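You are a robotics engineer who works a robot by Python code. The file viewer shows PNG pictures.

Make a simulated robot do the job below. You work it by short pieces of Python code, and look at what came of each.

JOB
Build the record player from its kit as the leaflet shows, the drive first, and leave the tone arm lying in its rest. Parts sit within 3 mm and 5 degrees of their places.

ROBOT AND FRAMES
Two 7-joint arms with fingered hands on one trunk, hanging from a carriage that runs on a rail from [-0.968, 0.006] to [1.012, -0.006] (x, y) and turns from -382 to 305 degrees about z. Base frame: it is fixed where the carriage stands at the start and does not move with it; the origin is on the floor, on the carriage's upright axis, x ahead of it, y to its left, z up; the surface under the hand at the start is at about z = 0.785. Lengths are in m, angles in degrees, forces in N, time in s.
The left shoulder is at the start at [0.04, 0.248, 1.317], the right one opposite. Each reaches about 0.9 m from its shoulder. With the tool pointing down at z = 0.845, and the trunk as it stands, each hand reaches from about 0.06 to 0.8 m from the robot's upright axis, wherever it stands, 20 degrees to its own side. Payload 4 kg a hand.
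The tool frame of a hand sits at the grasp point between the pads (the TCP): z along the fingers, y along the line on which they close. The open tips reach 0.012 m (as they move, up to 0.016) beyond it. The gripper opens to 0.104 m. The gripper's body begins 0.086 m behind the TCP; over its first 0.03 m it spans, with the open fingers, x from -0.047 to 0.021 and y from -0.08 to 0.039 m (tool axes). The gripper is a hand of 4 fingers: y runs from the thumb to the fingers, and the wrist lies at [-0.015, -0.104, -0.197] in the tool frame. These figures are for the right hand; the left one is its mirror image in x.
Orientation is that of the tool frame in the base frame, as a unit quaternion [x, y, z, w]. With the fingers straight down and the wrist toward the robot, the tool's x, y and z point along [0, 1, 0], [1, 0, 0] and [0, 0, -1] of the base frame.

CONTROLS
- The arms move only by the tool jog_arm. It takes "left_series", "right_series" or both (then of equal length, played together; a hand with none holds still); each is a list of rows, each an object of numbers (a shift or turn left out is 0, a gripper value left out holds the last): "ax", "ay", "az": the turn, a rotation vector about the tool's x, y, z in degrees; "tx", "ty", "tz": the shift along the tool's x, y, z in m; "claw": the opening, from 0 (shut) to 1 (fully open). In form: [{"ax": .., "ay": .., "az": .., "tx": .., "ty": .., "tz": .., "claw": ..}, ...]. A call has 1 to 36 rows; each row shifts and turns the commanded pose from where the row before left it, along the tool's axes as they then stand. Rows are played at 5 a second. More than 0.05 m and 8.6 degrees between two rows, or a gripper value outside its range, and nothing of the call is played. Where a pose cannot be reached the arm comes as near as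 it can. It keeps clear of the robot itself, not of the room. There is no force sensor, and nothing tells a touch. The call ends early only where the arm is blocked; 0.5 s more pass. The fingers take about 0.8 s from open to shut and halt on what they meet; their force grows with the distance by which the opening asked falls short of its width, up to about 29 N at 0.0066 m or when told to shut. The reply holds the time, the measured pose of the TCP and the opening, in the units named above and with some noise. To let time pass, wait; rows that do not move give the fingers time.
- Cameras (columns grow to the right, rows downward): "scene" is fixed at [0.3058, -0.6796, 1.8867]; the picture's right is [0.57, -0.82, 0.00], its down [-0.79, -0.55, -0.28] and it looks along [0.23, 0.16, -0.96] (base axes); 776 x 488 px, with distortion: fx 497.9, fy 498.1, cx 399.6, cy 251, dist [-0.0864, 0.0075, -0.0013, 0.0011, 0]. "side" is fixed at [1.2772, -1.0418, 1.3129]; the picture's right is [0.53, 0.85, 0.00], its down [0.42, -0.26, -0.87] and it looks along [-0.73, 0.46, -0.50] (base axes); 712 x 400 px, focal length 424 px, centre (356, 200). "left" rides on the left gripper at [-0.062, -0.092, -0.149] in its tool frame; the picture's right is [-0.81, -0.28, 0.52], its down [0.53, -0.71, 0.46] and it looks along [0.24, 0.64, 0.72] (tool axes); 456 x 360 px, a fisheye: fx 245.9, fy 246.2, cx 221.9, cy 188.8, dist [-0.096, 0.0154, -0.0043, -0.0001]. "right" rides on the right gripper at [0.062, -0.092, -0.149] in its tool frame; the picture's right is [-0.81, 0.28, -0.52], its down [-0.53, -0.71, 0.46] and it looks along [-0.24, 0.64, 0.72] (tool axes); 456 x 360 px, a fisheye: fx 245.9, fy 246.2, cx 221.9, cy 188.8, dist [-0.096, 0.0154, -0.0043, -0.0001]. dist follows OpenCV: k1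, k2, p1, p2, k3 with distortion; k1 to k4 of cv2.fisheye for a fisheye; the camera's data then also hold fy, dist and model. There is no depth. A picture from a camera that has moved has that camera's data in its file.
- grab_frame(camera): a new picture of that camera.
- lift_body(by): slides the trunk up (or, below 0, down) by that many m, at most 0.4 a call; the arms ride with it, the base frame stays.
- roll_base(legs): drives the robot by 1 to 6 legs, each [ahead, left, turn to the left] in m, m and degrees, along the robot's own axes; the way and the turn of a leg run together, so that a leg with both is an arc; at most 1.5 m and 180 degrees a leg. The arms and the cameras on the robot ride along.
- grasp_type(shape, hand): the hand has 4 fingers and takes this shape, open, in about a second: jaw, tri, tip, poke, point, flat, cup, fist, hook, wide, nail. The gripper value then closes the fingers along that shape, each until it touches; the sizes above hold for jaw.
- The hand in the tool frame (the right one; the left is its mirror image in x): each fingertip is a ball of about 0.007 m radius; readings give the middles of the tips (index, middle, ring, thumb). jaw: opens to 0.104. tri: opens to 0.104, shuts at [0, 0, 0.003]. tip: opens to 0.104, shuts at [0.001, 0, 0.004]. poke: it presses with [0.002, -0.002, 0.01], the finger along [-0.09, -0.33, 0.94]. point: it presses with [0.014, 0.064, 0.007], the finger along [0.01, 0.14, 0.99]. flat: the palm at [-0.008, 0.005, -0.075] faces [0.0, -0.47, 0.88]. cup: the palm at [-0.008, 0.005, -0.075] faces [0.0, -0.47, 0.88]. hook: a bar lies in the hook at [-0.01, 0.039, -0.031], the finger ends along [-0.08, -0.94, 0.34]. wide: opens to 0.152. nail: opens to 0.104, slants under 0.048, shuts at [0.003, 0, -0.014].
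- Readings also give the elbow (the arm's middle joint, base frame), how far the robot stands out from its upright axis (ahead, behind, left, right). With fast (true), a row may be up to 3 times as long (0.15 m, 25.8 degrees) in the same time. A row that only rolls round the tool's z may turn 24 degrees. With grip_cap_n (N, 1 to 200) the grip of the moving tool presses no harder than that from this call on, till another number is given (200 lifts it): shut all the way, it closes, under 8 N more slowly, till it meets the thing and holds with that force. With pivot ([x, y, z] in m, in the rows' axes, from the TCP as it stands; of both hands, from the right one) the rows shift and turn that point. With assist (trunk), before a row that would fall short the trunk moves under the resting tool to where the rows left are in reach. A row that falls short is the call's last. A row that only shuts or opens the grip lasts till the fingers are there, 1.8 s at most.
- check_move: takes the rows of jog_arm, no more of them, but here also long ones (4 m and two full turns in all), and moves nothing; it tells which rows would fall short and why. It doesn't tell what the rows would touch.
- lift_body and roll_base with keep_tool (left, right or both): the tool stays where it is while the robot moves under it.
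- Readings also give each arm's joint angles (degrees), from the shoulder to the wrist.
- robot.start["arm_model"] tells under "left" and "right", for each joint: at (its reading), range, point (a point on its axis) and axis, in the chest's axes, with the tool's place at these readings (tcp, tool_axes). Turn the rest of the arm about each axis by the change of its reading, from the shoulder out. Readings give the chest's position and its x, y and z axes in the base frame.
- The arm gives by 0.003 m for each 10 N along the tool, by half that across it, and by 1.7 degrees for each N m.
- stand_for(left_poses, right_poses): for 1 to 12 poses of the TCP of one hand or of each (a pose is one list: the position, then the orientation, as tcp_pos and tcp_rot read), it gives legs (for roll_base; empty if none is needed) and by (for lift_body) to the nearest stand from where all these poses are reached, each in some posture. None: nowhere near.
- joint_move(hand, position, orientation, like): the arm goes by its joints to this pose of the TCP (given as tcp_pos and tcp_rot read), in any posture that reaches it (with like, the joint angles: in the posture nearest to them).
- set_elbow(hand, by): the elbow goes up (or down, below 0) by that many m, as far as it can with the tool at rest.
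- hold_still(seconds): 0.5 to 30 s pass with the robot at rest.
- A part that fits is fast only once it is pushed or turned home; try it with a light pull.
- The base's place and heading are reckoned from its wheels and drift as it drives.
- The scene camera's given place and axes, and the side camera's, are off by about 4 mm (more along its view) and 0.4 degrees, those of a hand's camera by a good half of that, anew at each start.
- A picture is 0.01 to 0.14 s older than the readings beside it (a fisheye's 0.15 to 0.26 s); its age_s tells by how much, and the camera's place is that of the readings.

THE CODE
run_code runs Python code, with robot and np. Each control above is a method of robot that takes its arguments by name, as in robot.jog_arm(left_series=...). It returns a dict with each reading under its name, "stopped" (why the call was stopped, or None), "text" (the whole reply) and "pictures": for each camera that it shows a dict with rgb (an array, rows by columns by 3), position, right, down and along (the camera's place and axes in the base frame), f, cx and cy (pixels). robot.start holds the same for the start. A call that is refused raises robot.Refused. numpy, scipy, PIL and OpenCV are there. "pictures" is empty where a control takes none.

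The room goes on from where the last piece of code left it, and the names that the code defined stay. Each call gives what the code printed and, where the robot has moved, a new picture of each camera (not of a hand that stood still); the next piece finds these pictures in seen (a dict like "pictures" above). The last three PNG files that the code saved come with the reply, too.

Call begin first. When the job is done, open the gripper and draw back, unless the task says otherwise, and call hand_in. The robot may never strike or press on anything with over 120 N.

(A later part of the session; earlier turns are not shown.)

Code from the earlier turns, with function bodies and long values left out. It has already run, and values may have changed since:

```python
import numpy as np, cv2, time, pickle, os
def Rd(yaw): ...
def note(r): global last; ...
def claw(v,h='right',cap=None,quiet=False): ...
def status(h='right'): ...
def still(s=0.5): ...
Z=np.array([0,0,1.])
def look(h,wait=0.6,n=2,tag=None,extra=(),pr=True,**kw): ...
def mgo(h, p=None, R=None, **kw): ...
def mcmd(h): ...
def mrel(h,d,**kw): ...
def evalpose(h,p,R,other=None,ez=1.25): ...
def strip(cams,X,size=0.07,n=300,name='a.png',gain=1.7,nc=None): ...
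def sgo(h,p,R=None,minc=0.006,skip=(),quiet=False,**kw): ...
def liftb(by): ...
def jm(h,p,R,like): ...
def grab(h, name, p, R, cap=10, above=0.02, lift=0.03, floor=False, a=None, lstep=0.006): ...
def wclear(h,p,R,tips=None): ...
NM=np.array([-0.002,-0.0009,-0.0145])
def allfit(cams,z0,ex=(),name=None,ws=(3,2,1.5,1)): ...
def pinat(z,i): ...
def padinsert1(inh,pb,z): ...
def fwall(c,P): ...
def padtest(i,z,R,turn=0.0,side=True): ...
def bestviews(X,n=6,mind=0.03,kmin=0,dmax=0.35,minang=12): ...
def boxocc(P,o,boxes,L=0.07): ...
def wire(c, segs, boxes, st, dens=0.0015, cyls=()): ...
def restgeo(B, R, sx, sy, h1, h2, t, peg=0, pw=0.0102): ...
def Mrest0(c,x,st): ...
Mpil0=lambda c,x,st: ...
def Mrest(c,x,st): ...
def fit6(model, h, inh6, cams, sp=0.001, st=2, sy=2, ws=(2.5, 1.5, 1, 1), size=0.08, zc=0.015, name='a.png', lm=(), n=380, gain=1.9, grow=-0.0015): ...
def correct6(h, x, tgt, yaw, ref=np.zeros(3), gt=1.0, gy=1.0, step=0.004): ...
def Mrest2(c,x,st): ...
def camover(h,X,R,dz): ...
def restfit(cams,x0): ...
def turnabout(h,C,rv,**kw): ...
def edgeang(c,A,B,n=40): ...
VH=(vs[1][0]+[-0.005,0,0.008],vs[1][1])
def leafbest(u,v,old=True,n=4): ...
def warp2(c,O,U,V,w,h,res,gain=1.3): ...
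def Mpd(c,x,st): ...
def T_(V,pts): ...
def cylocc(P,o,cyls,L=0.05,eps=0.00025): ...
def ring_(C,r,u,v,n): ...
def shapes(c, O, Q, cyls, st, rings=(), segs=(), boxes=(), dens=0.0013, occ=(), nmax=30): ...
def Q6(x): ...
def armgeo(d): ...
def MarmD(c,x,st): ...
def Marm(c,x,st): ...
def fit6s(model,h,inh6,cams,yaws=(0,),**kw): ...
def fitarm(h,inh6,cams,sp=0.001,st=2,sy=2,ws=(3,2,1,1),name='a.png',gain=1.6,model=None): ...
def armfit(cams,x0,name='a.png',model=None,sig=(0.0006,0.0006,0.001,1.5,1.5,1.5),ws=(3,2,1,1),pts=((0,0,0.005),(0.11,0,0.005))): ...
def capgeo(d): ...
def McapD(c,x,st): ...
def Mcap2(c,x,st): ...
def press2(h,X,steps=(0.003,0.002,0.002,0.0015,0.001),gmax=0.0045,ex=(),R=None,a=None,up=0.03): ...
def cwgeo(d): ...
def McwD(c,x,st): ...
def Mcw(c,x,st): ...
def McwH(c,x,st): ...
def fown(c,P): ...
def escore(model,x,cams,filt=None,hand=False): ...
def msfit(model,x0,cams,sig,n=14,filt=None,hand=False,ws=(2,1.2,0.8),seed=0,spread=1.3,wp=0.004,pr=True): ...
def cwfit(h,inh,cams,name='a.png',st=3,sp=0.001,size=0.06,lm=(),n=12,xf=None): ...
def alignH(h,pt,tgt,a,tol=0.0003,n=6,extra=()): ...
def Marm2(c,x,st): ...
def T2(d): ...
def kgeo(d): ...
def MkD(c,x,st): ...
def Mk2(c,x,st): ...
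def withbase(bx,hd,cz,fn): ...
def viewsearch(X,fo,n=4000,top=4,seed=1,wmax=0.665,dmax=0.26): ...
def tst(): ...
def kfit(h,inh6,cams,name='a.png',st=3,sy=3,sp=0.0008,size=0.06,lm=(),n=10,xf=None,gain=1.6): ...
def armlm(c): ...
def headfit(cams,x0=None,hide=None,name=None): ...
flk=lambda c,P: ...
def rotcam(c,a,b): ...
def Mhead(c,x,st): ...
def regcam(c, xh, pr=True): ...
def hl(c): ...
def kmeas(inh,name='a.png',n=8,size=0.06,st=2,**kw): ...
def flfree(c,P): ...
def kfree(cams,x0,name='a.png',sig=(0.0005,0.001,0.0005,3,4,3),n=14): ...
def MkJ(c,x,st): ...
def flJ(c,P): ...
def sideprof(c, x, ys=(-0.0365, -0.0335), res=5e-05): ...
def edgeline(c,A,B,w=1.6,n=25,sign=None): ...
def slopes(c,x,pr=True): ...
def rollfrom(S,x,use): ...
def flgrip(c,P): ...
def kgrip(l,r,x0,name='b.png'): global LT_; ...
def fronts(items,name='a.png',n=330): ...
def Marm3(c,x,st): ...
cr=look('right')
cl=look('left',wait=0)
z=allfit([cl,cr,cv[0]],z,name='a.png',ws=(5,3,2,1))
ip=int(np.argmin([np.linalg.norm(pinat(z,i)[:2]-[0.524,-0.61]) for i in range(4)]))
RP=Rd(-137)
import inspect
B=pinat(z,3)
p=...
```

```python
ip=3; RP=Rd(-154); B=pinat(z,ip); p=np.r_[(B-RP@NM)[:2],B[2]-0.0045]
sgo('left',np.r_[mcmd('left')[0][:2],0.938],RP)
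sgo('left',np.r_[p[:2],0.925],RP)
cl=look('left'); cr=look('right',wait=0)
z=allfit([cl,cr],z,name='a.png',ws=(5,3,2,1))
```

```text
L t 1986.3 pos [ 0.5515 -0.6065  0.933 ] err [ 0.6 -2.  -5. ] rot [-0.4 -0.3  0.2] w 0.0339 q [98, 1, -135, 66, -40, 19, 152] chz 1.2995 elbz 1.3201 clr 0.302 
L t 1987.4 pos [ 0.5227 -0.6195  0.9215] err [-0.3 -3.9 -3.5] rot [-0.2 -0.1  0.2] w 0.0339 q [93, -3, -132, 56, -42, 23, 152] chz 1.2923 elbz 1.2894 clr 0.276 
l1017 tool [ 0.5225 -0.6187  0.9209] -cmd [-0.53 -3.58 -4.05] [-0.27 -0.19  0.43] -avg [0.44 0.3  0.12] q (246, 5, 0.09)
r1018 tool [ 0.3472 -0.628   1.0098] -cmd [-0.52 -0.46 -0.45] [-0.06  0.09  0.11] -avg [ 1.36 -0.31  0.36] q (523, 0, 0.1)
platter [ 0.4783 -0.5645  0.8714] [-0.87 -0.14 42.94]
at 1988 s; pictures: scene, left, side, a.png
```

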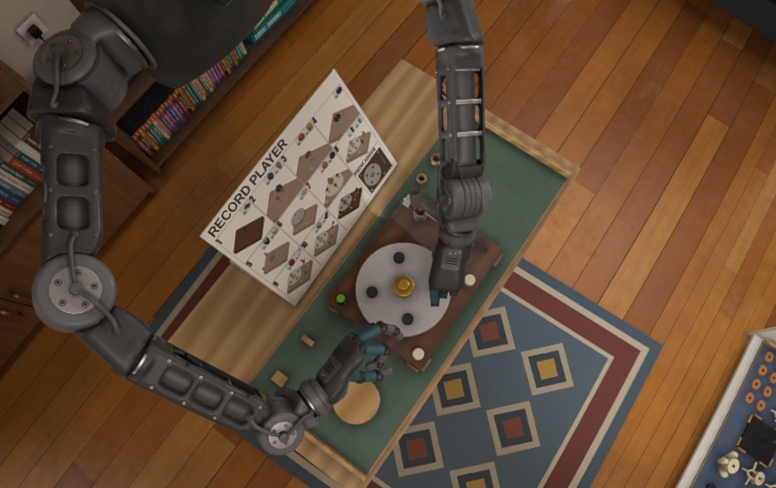

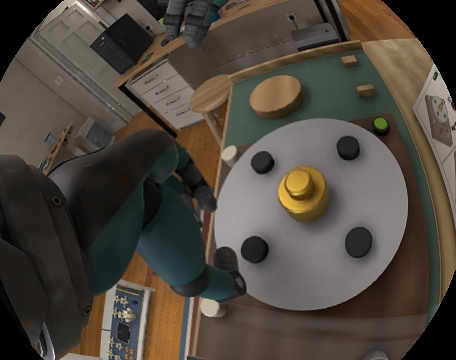

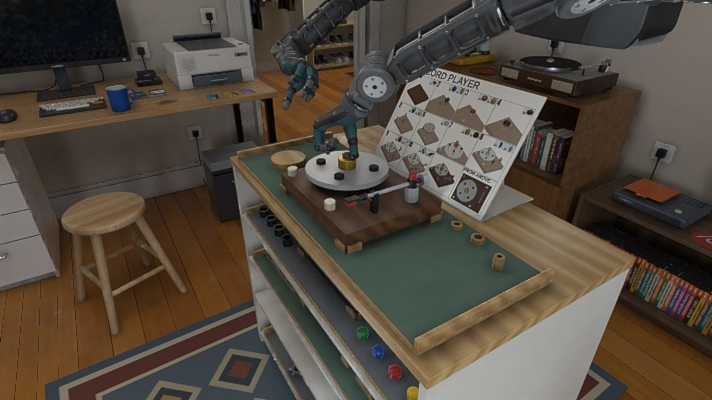

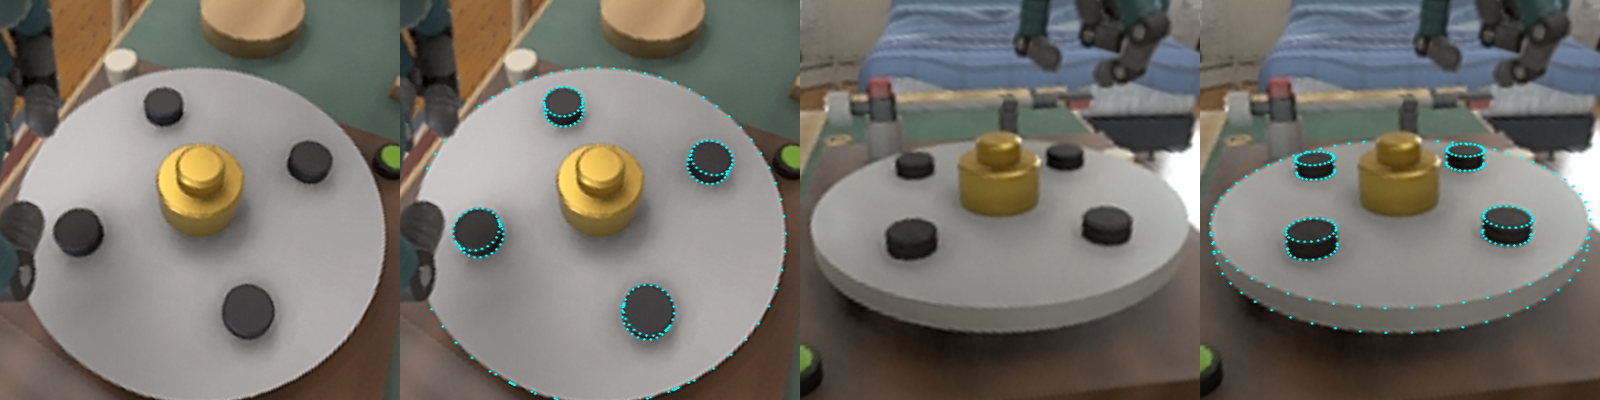

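```python
B=pinat(z,ip); p=np.r_[(B-RP@NM)[:2],B[2]-0.0042]; ex=[(B+0.012*Z,0.018)]
c0,c1,c2=grab('left','',p,RP,cap=6,above=0.025,lift=0); status('left')
o1=look('right',wait=0,pr=False,extra=ex)
za=allfit([c1,o1],z,ex)
strip([c0,c1,o1],B+0.005*Z,0.07,400,'a.png',1.4)
```

```text
l1021 servo err [-0.56 -0.44  0.52] (157, 2, 0.1)
l1022 tool [ 0.5244 -0.6155  0.8667] -cmd [-0.93 -2.71 -4.98] [-0.21 -0.25  0.26] -avg [ 0.06 -0.55 -0.37] q (152, 1, 0.08)
shut 0.0182 [[-0.0035, 0.0162, -0.0129], [0.0091, -0.0035, -0.0567], [0.0254, -0.0045, -0.0642], [-0.0029, -0.0175, -0.0148]]
w 0.0182 [[-0.0035, 0.0162, -0.0129], [0.009, -0.0025, -0.0594], [0.0245, -0.0051, -0.0658], [-0.0029, -0.0175, -0.0148]]
L t 1996.1 pos [ 0.5242 -0.6171  0.8665] err [-1.1 -3.9 -5.2] rot [-0.2 -0.3  0.1] w 0.0182 q [79, -2, -119, 48, -61, 26, 154] chz 1.3025 elbz 1.225 clr 0.241 
platter [ 0.4788 -0.5647  0.8714] [-0.61  0.3  43.32]
at 1996 s; pictures: scene, left, side, a.png
```

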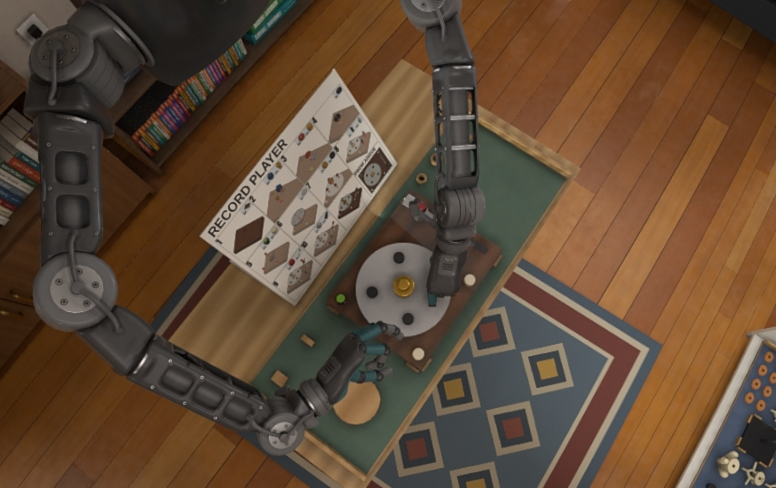

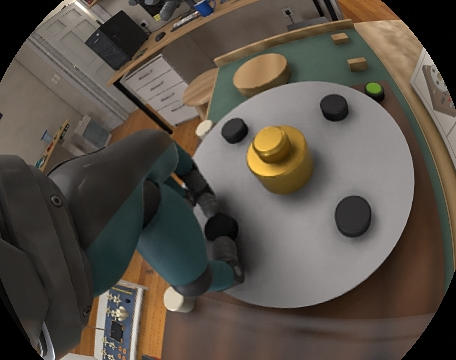

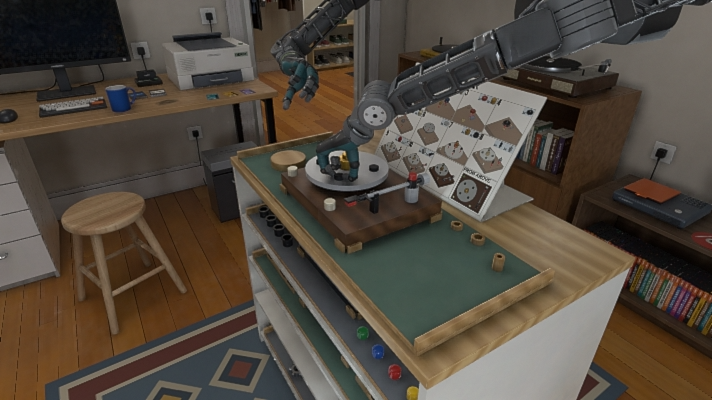

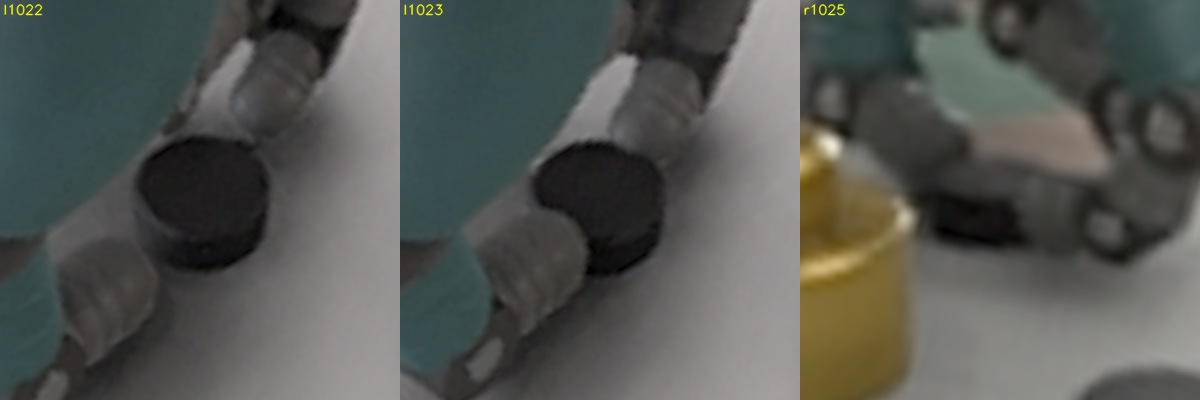

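```python
zt=za.copy(); zt[5]=45.1; d=(pinat(zt,ip)-pinat(za,ip))*[1,1,0]; print(d*1e3)
mrel('left',d,step=0.001,quiet=True,check=False); still(0.6)
c2=look('left',extra=ex); o2=look('right',wait=0,pr=False,extra=ex)
zb=allfit([c2,o2],zt,ex,ws=(5,3,2,1),name='a.png')
```

```text
[ 1.4706  1.4305 -0.    ]
l1026 tool [ 0.525  -0.6146  0.8674] -cmd [-1.72 -3.26 -4.33] [-0.23 -0.22  0.31] -avg [ 0.38 -0.65  0.52] q (169, 1, 0.08)
platter [ 0.4786 -0.5645  0.8714] [-0.88  0.18 44.09]
at 1998 s; pictures: scene, side, a.png
```

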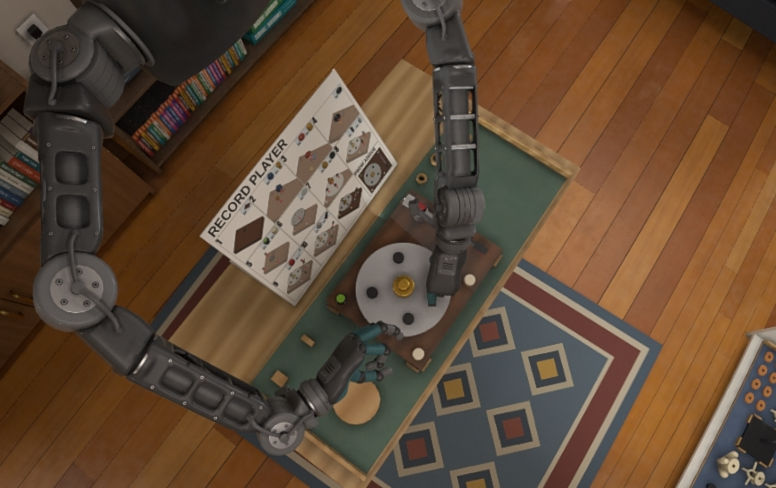

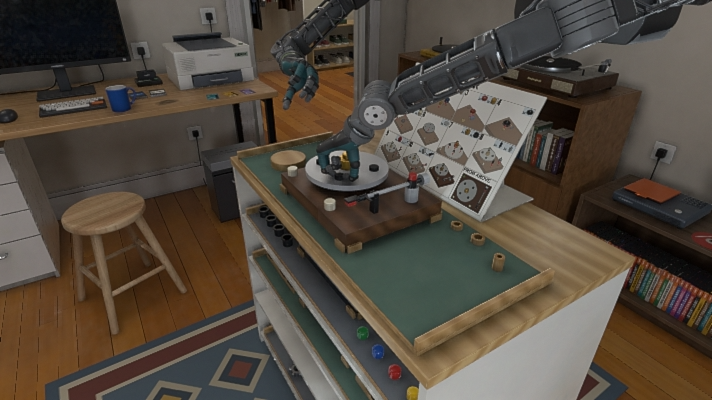

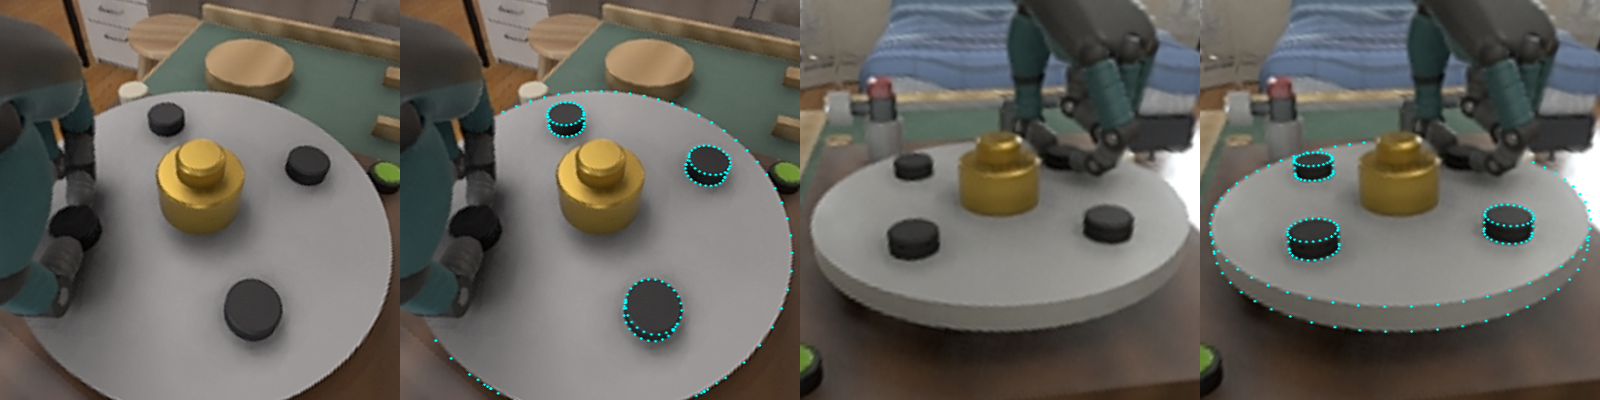

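```python
zt=zb.copy(); zt[5]=45.15; d=(pinat(zt,ip)-pinat(zb,ip))*[1,1,0]; print(d*1e3)
mrel('left',d,step=0.001,quiet=True,check=False); still(0.6)
c2=look('left',extra=ex); o2=look('right',wait=0,pr=False,extra=ex)
zb=allfit([c2,o2],zt,ex,ws=(5,3,2,1))
claw(0.034/0.104,'left',cap=6,quiet=True); mrel('left',[0,0,0.06],step=0.01,quiet=True); status('left')
cl=look('left'); cr=look('right',wait=0)
z=allfit([cl,cr],zb,name='a.png',ws=(5,3,2,1))
```

```text
[ 0.8727  0.861  -0.    ]
l1028 tool [ 0.5263 -0.6141  0.8669] -cmd [-1.32 -3.62 -4.76] [-0.24 -0.25  0.34] -avg [ 0.26 -0.13  0.21] q (156, 1, 0.09)
platter [ 0.4789 -0.5646  0.8714] [-0.74  0.83 44.93]
L t 2002.9 pos [ 0.526  -0.6149  0.9281] err [-1.6 -3.9 -3.6] rot [-0.3 -0.2  0.2] w 0.0344 q [88, 2, -121, 58, -62, 27, 161] chz 1.3025 elbz 1.2778 clr 0.279 
l1030 tool [ 0.526  -0.6142  0.9269] -cmd [-1.67 -3.77 -4.75] [-0.23 -0.23  0.26] -avg [ 0.01 -0.42 -0.54] q (248, 7, 0.09)
r1031 tool [ 0.3472 -0.6281  1.0098] -cmd [-0.51 -0.62 -0.52] [-0.04  0.05  0.12] -avg [ 0.8  -0.13  0.25] q (526, 0, 0.09)
platter [ 0.4781 -0.5648  0.8715] [-0.56  0.06 45.03]
at 2003 s; pictures: scene, left, side, a.png
```

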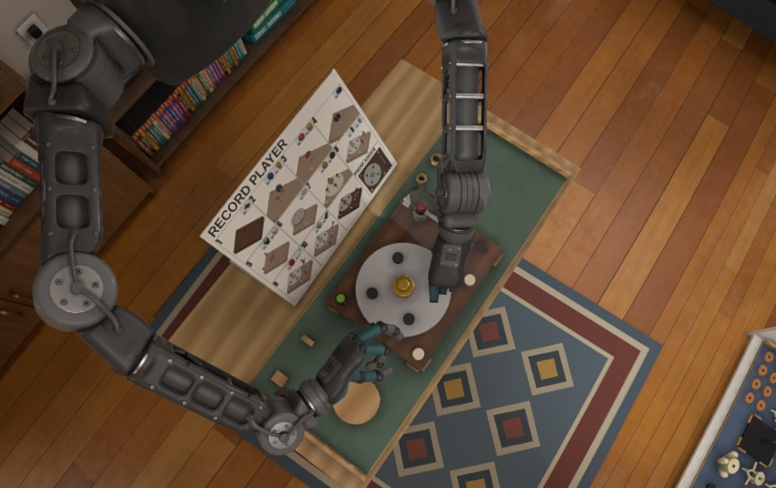

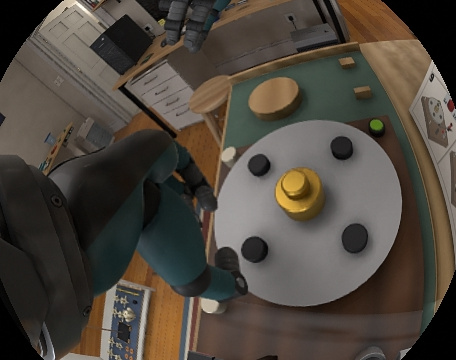

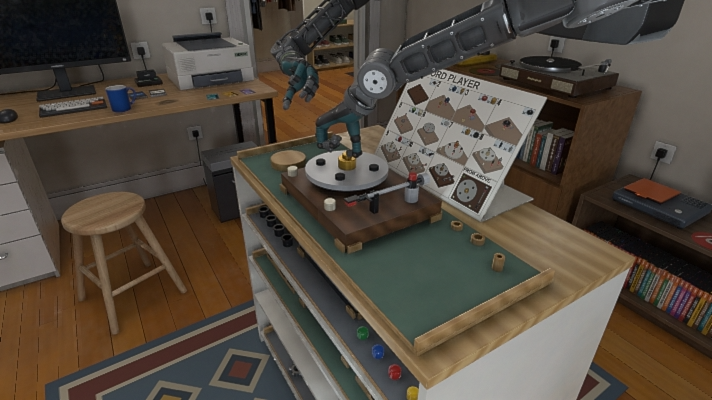

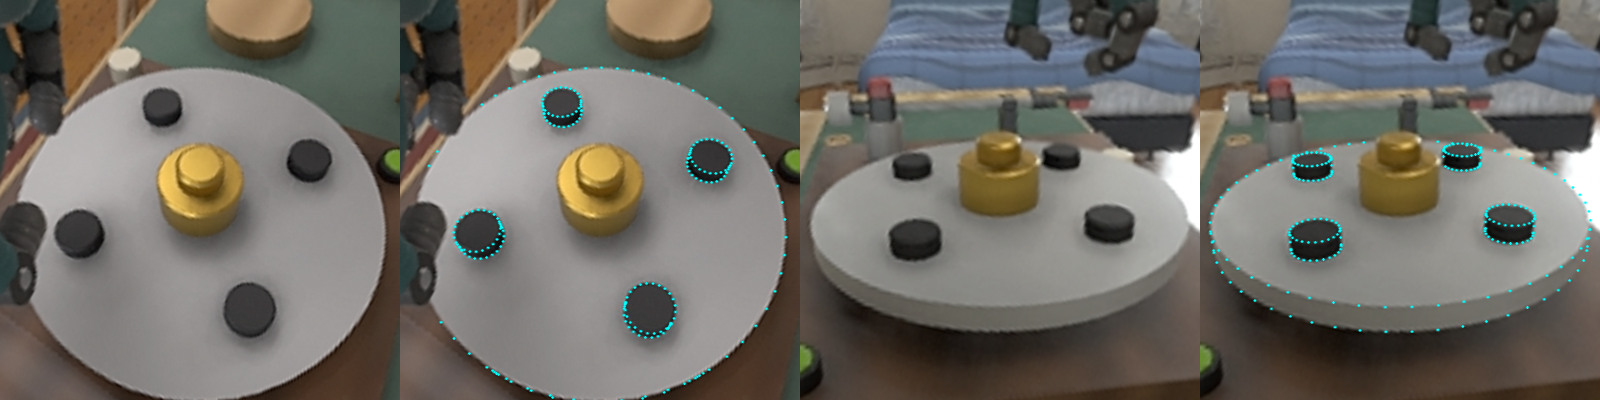

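```python
liftb(0.17)
claw(1.0,'left',quiet=True); claw(1.0,'right',quiet=True)
status('left'); status('right')
from PIL import Image
sc=robot.grab_frame(camera='scene')['pictures']['scene']['rgb']; sd=robot.grab_frame(camera='side')['pictures']['side']['rgb']
Image.fromarray(sd[70:270,260:560]).resize((1500,1000),Image.LANCZOS).save('a.png')
Image.fromarray(sc[120:400,290:540]).resize((1000,1120),Image.LANCZOS).save('b.png')
```

```text
lift 0.17 chest 1.3025 -> 1.4707 t 2006.2
L t 2012.5 pos [ 0.527  -0.6134  1.0967] err [-0.6 -2.4 -5. ] rot [-0.3 -0.2  0.2] w 0.0906 q [88, 2, -120, 58, -63, 28, 162] chz 1.4707 elbz 1.4424 clr 0.423 
R t 2012.5 pos [ 0.3481 -0.6276  1.1811] err [0.4 0.4 0.8] rot [ 0.  -0.   0.4] w 0.103 q [85, 52, -123, 62, 22, 67, 13] chz 1.4707 elbz 1.4349 clr 0.388
at 2014 s; pictures: scene, right, left, side, a.png, b.png
```

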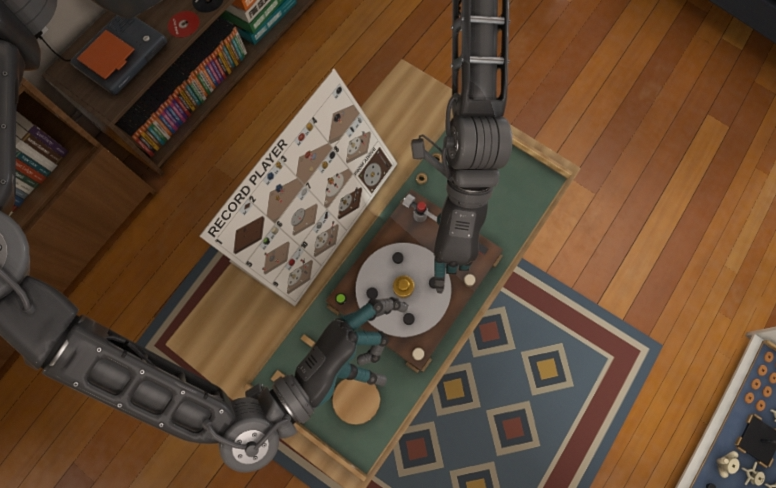

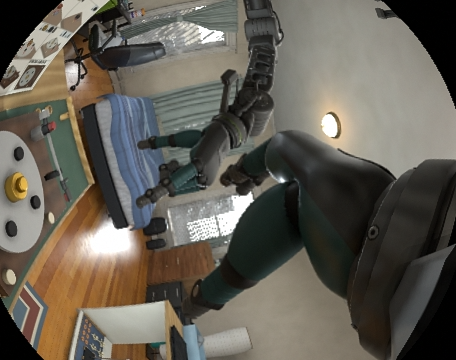

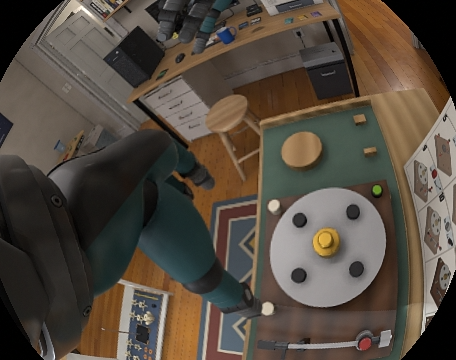

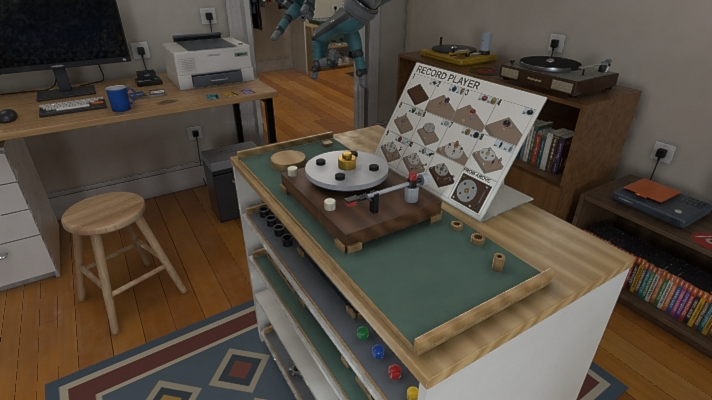

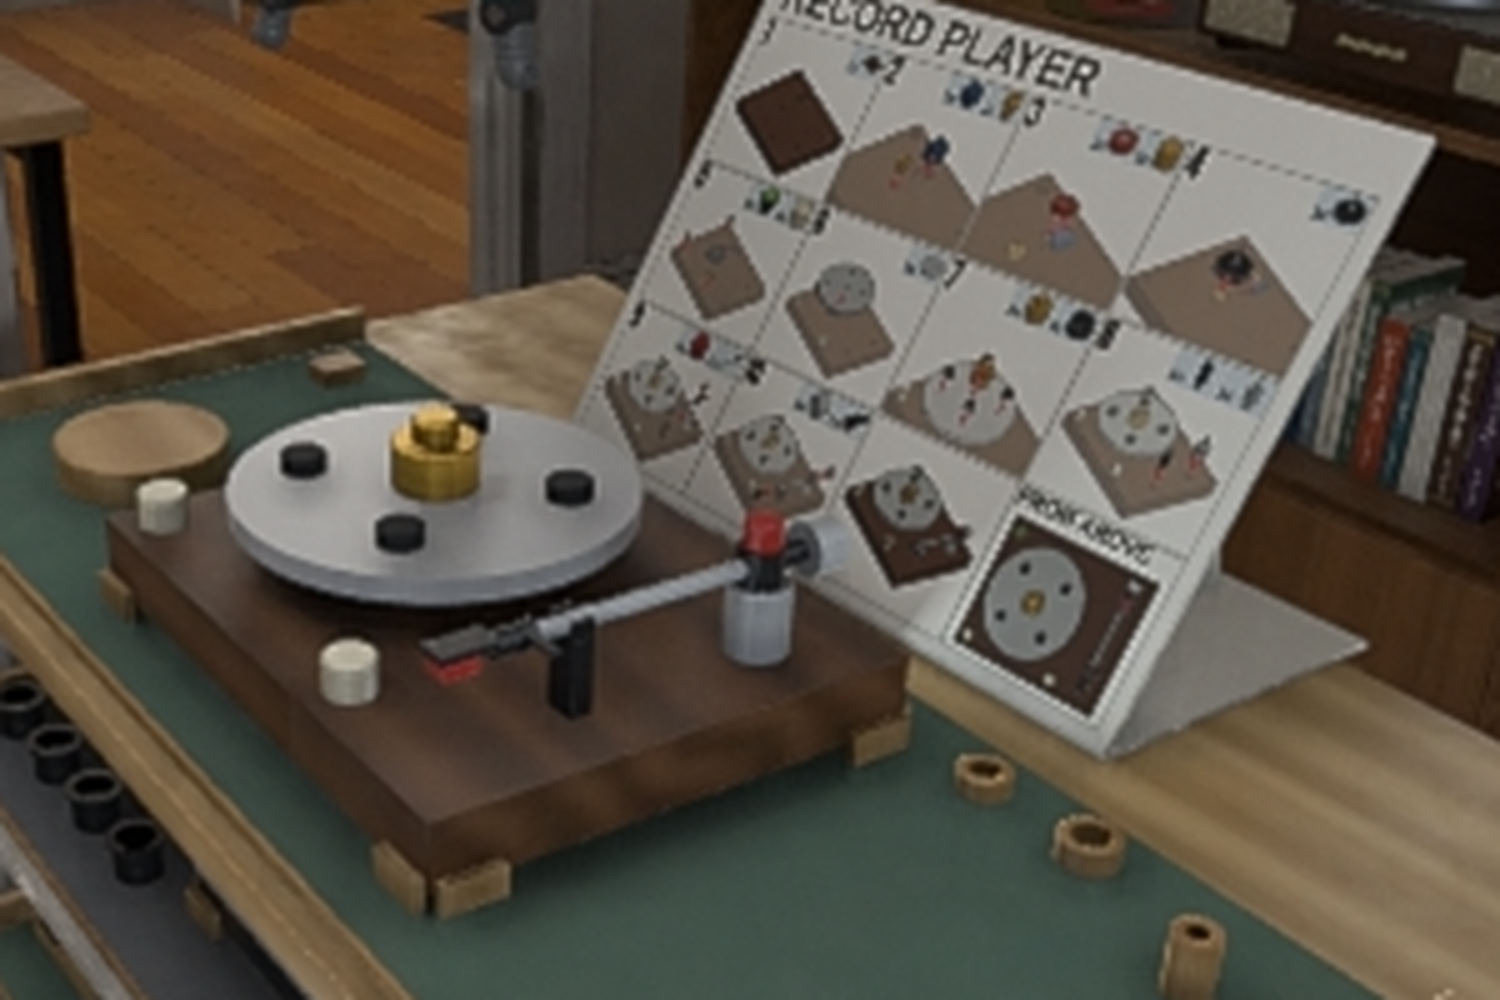

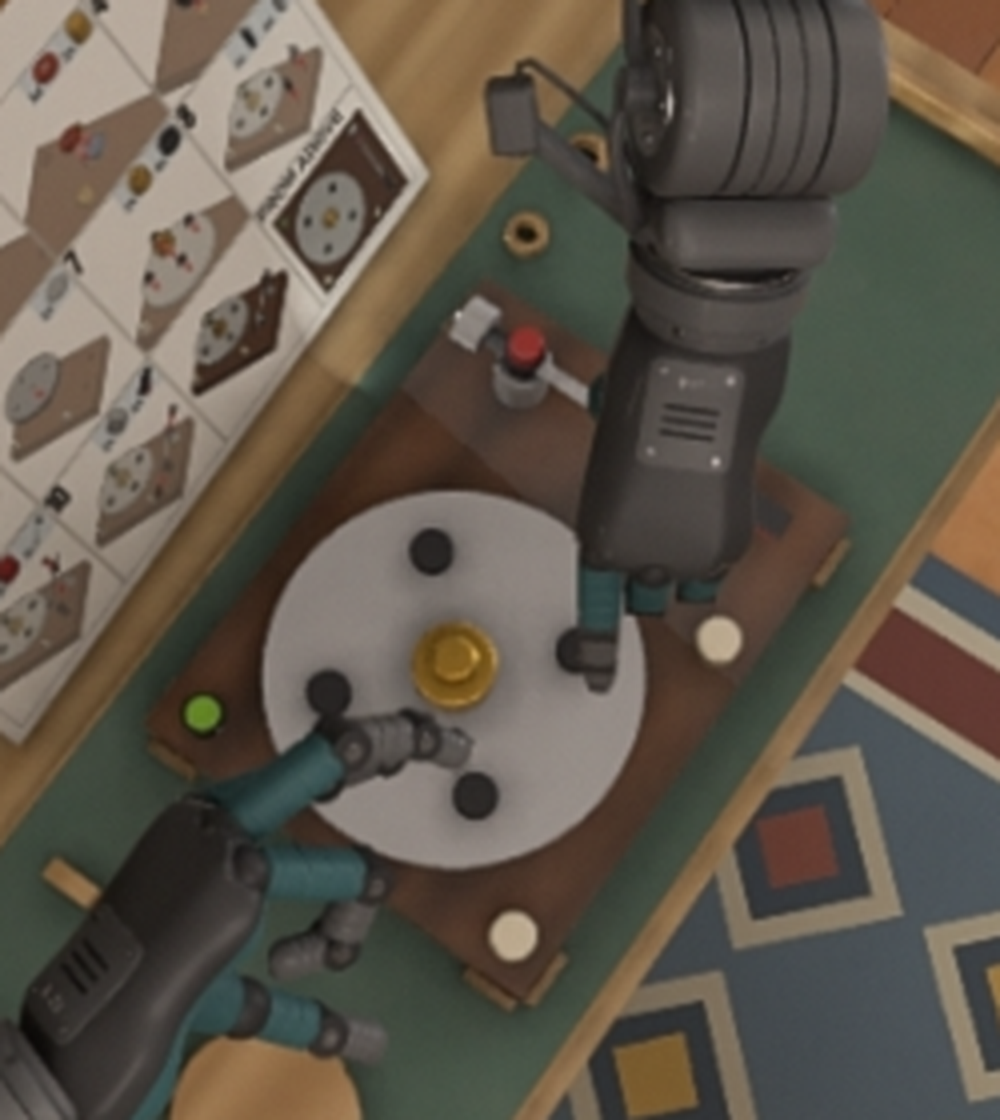

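Request:
hand_in()

```text
Handed in.
```

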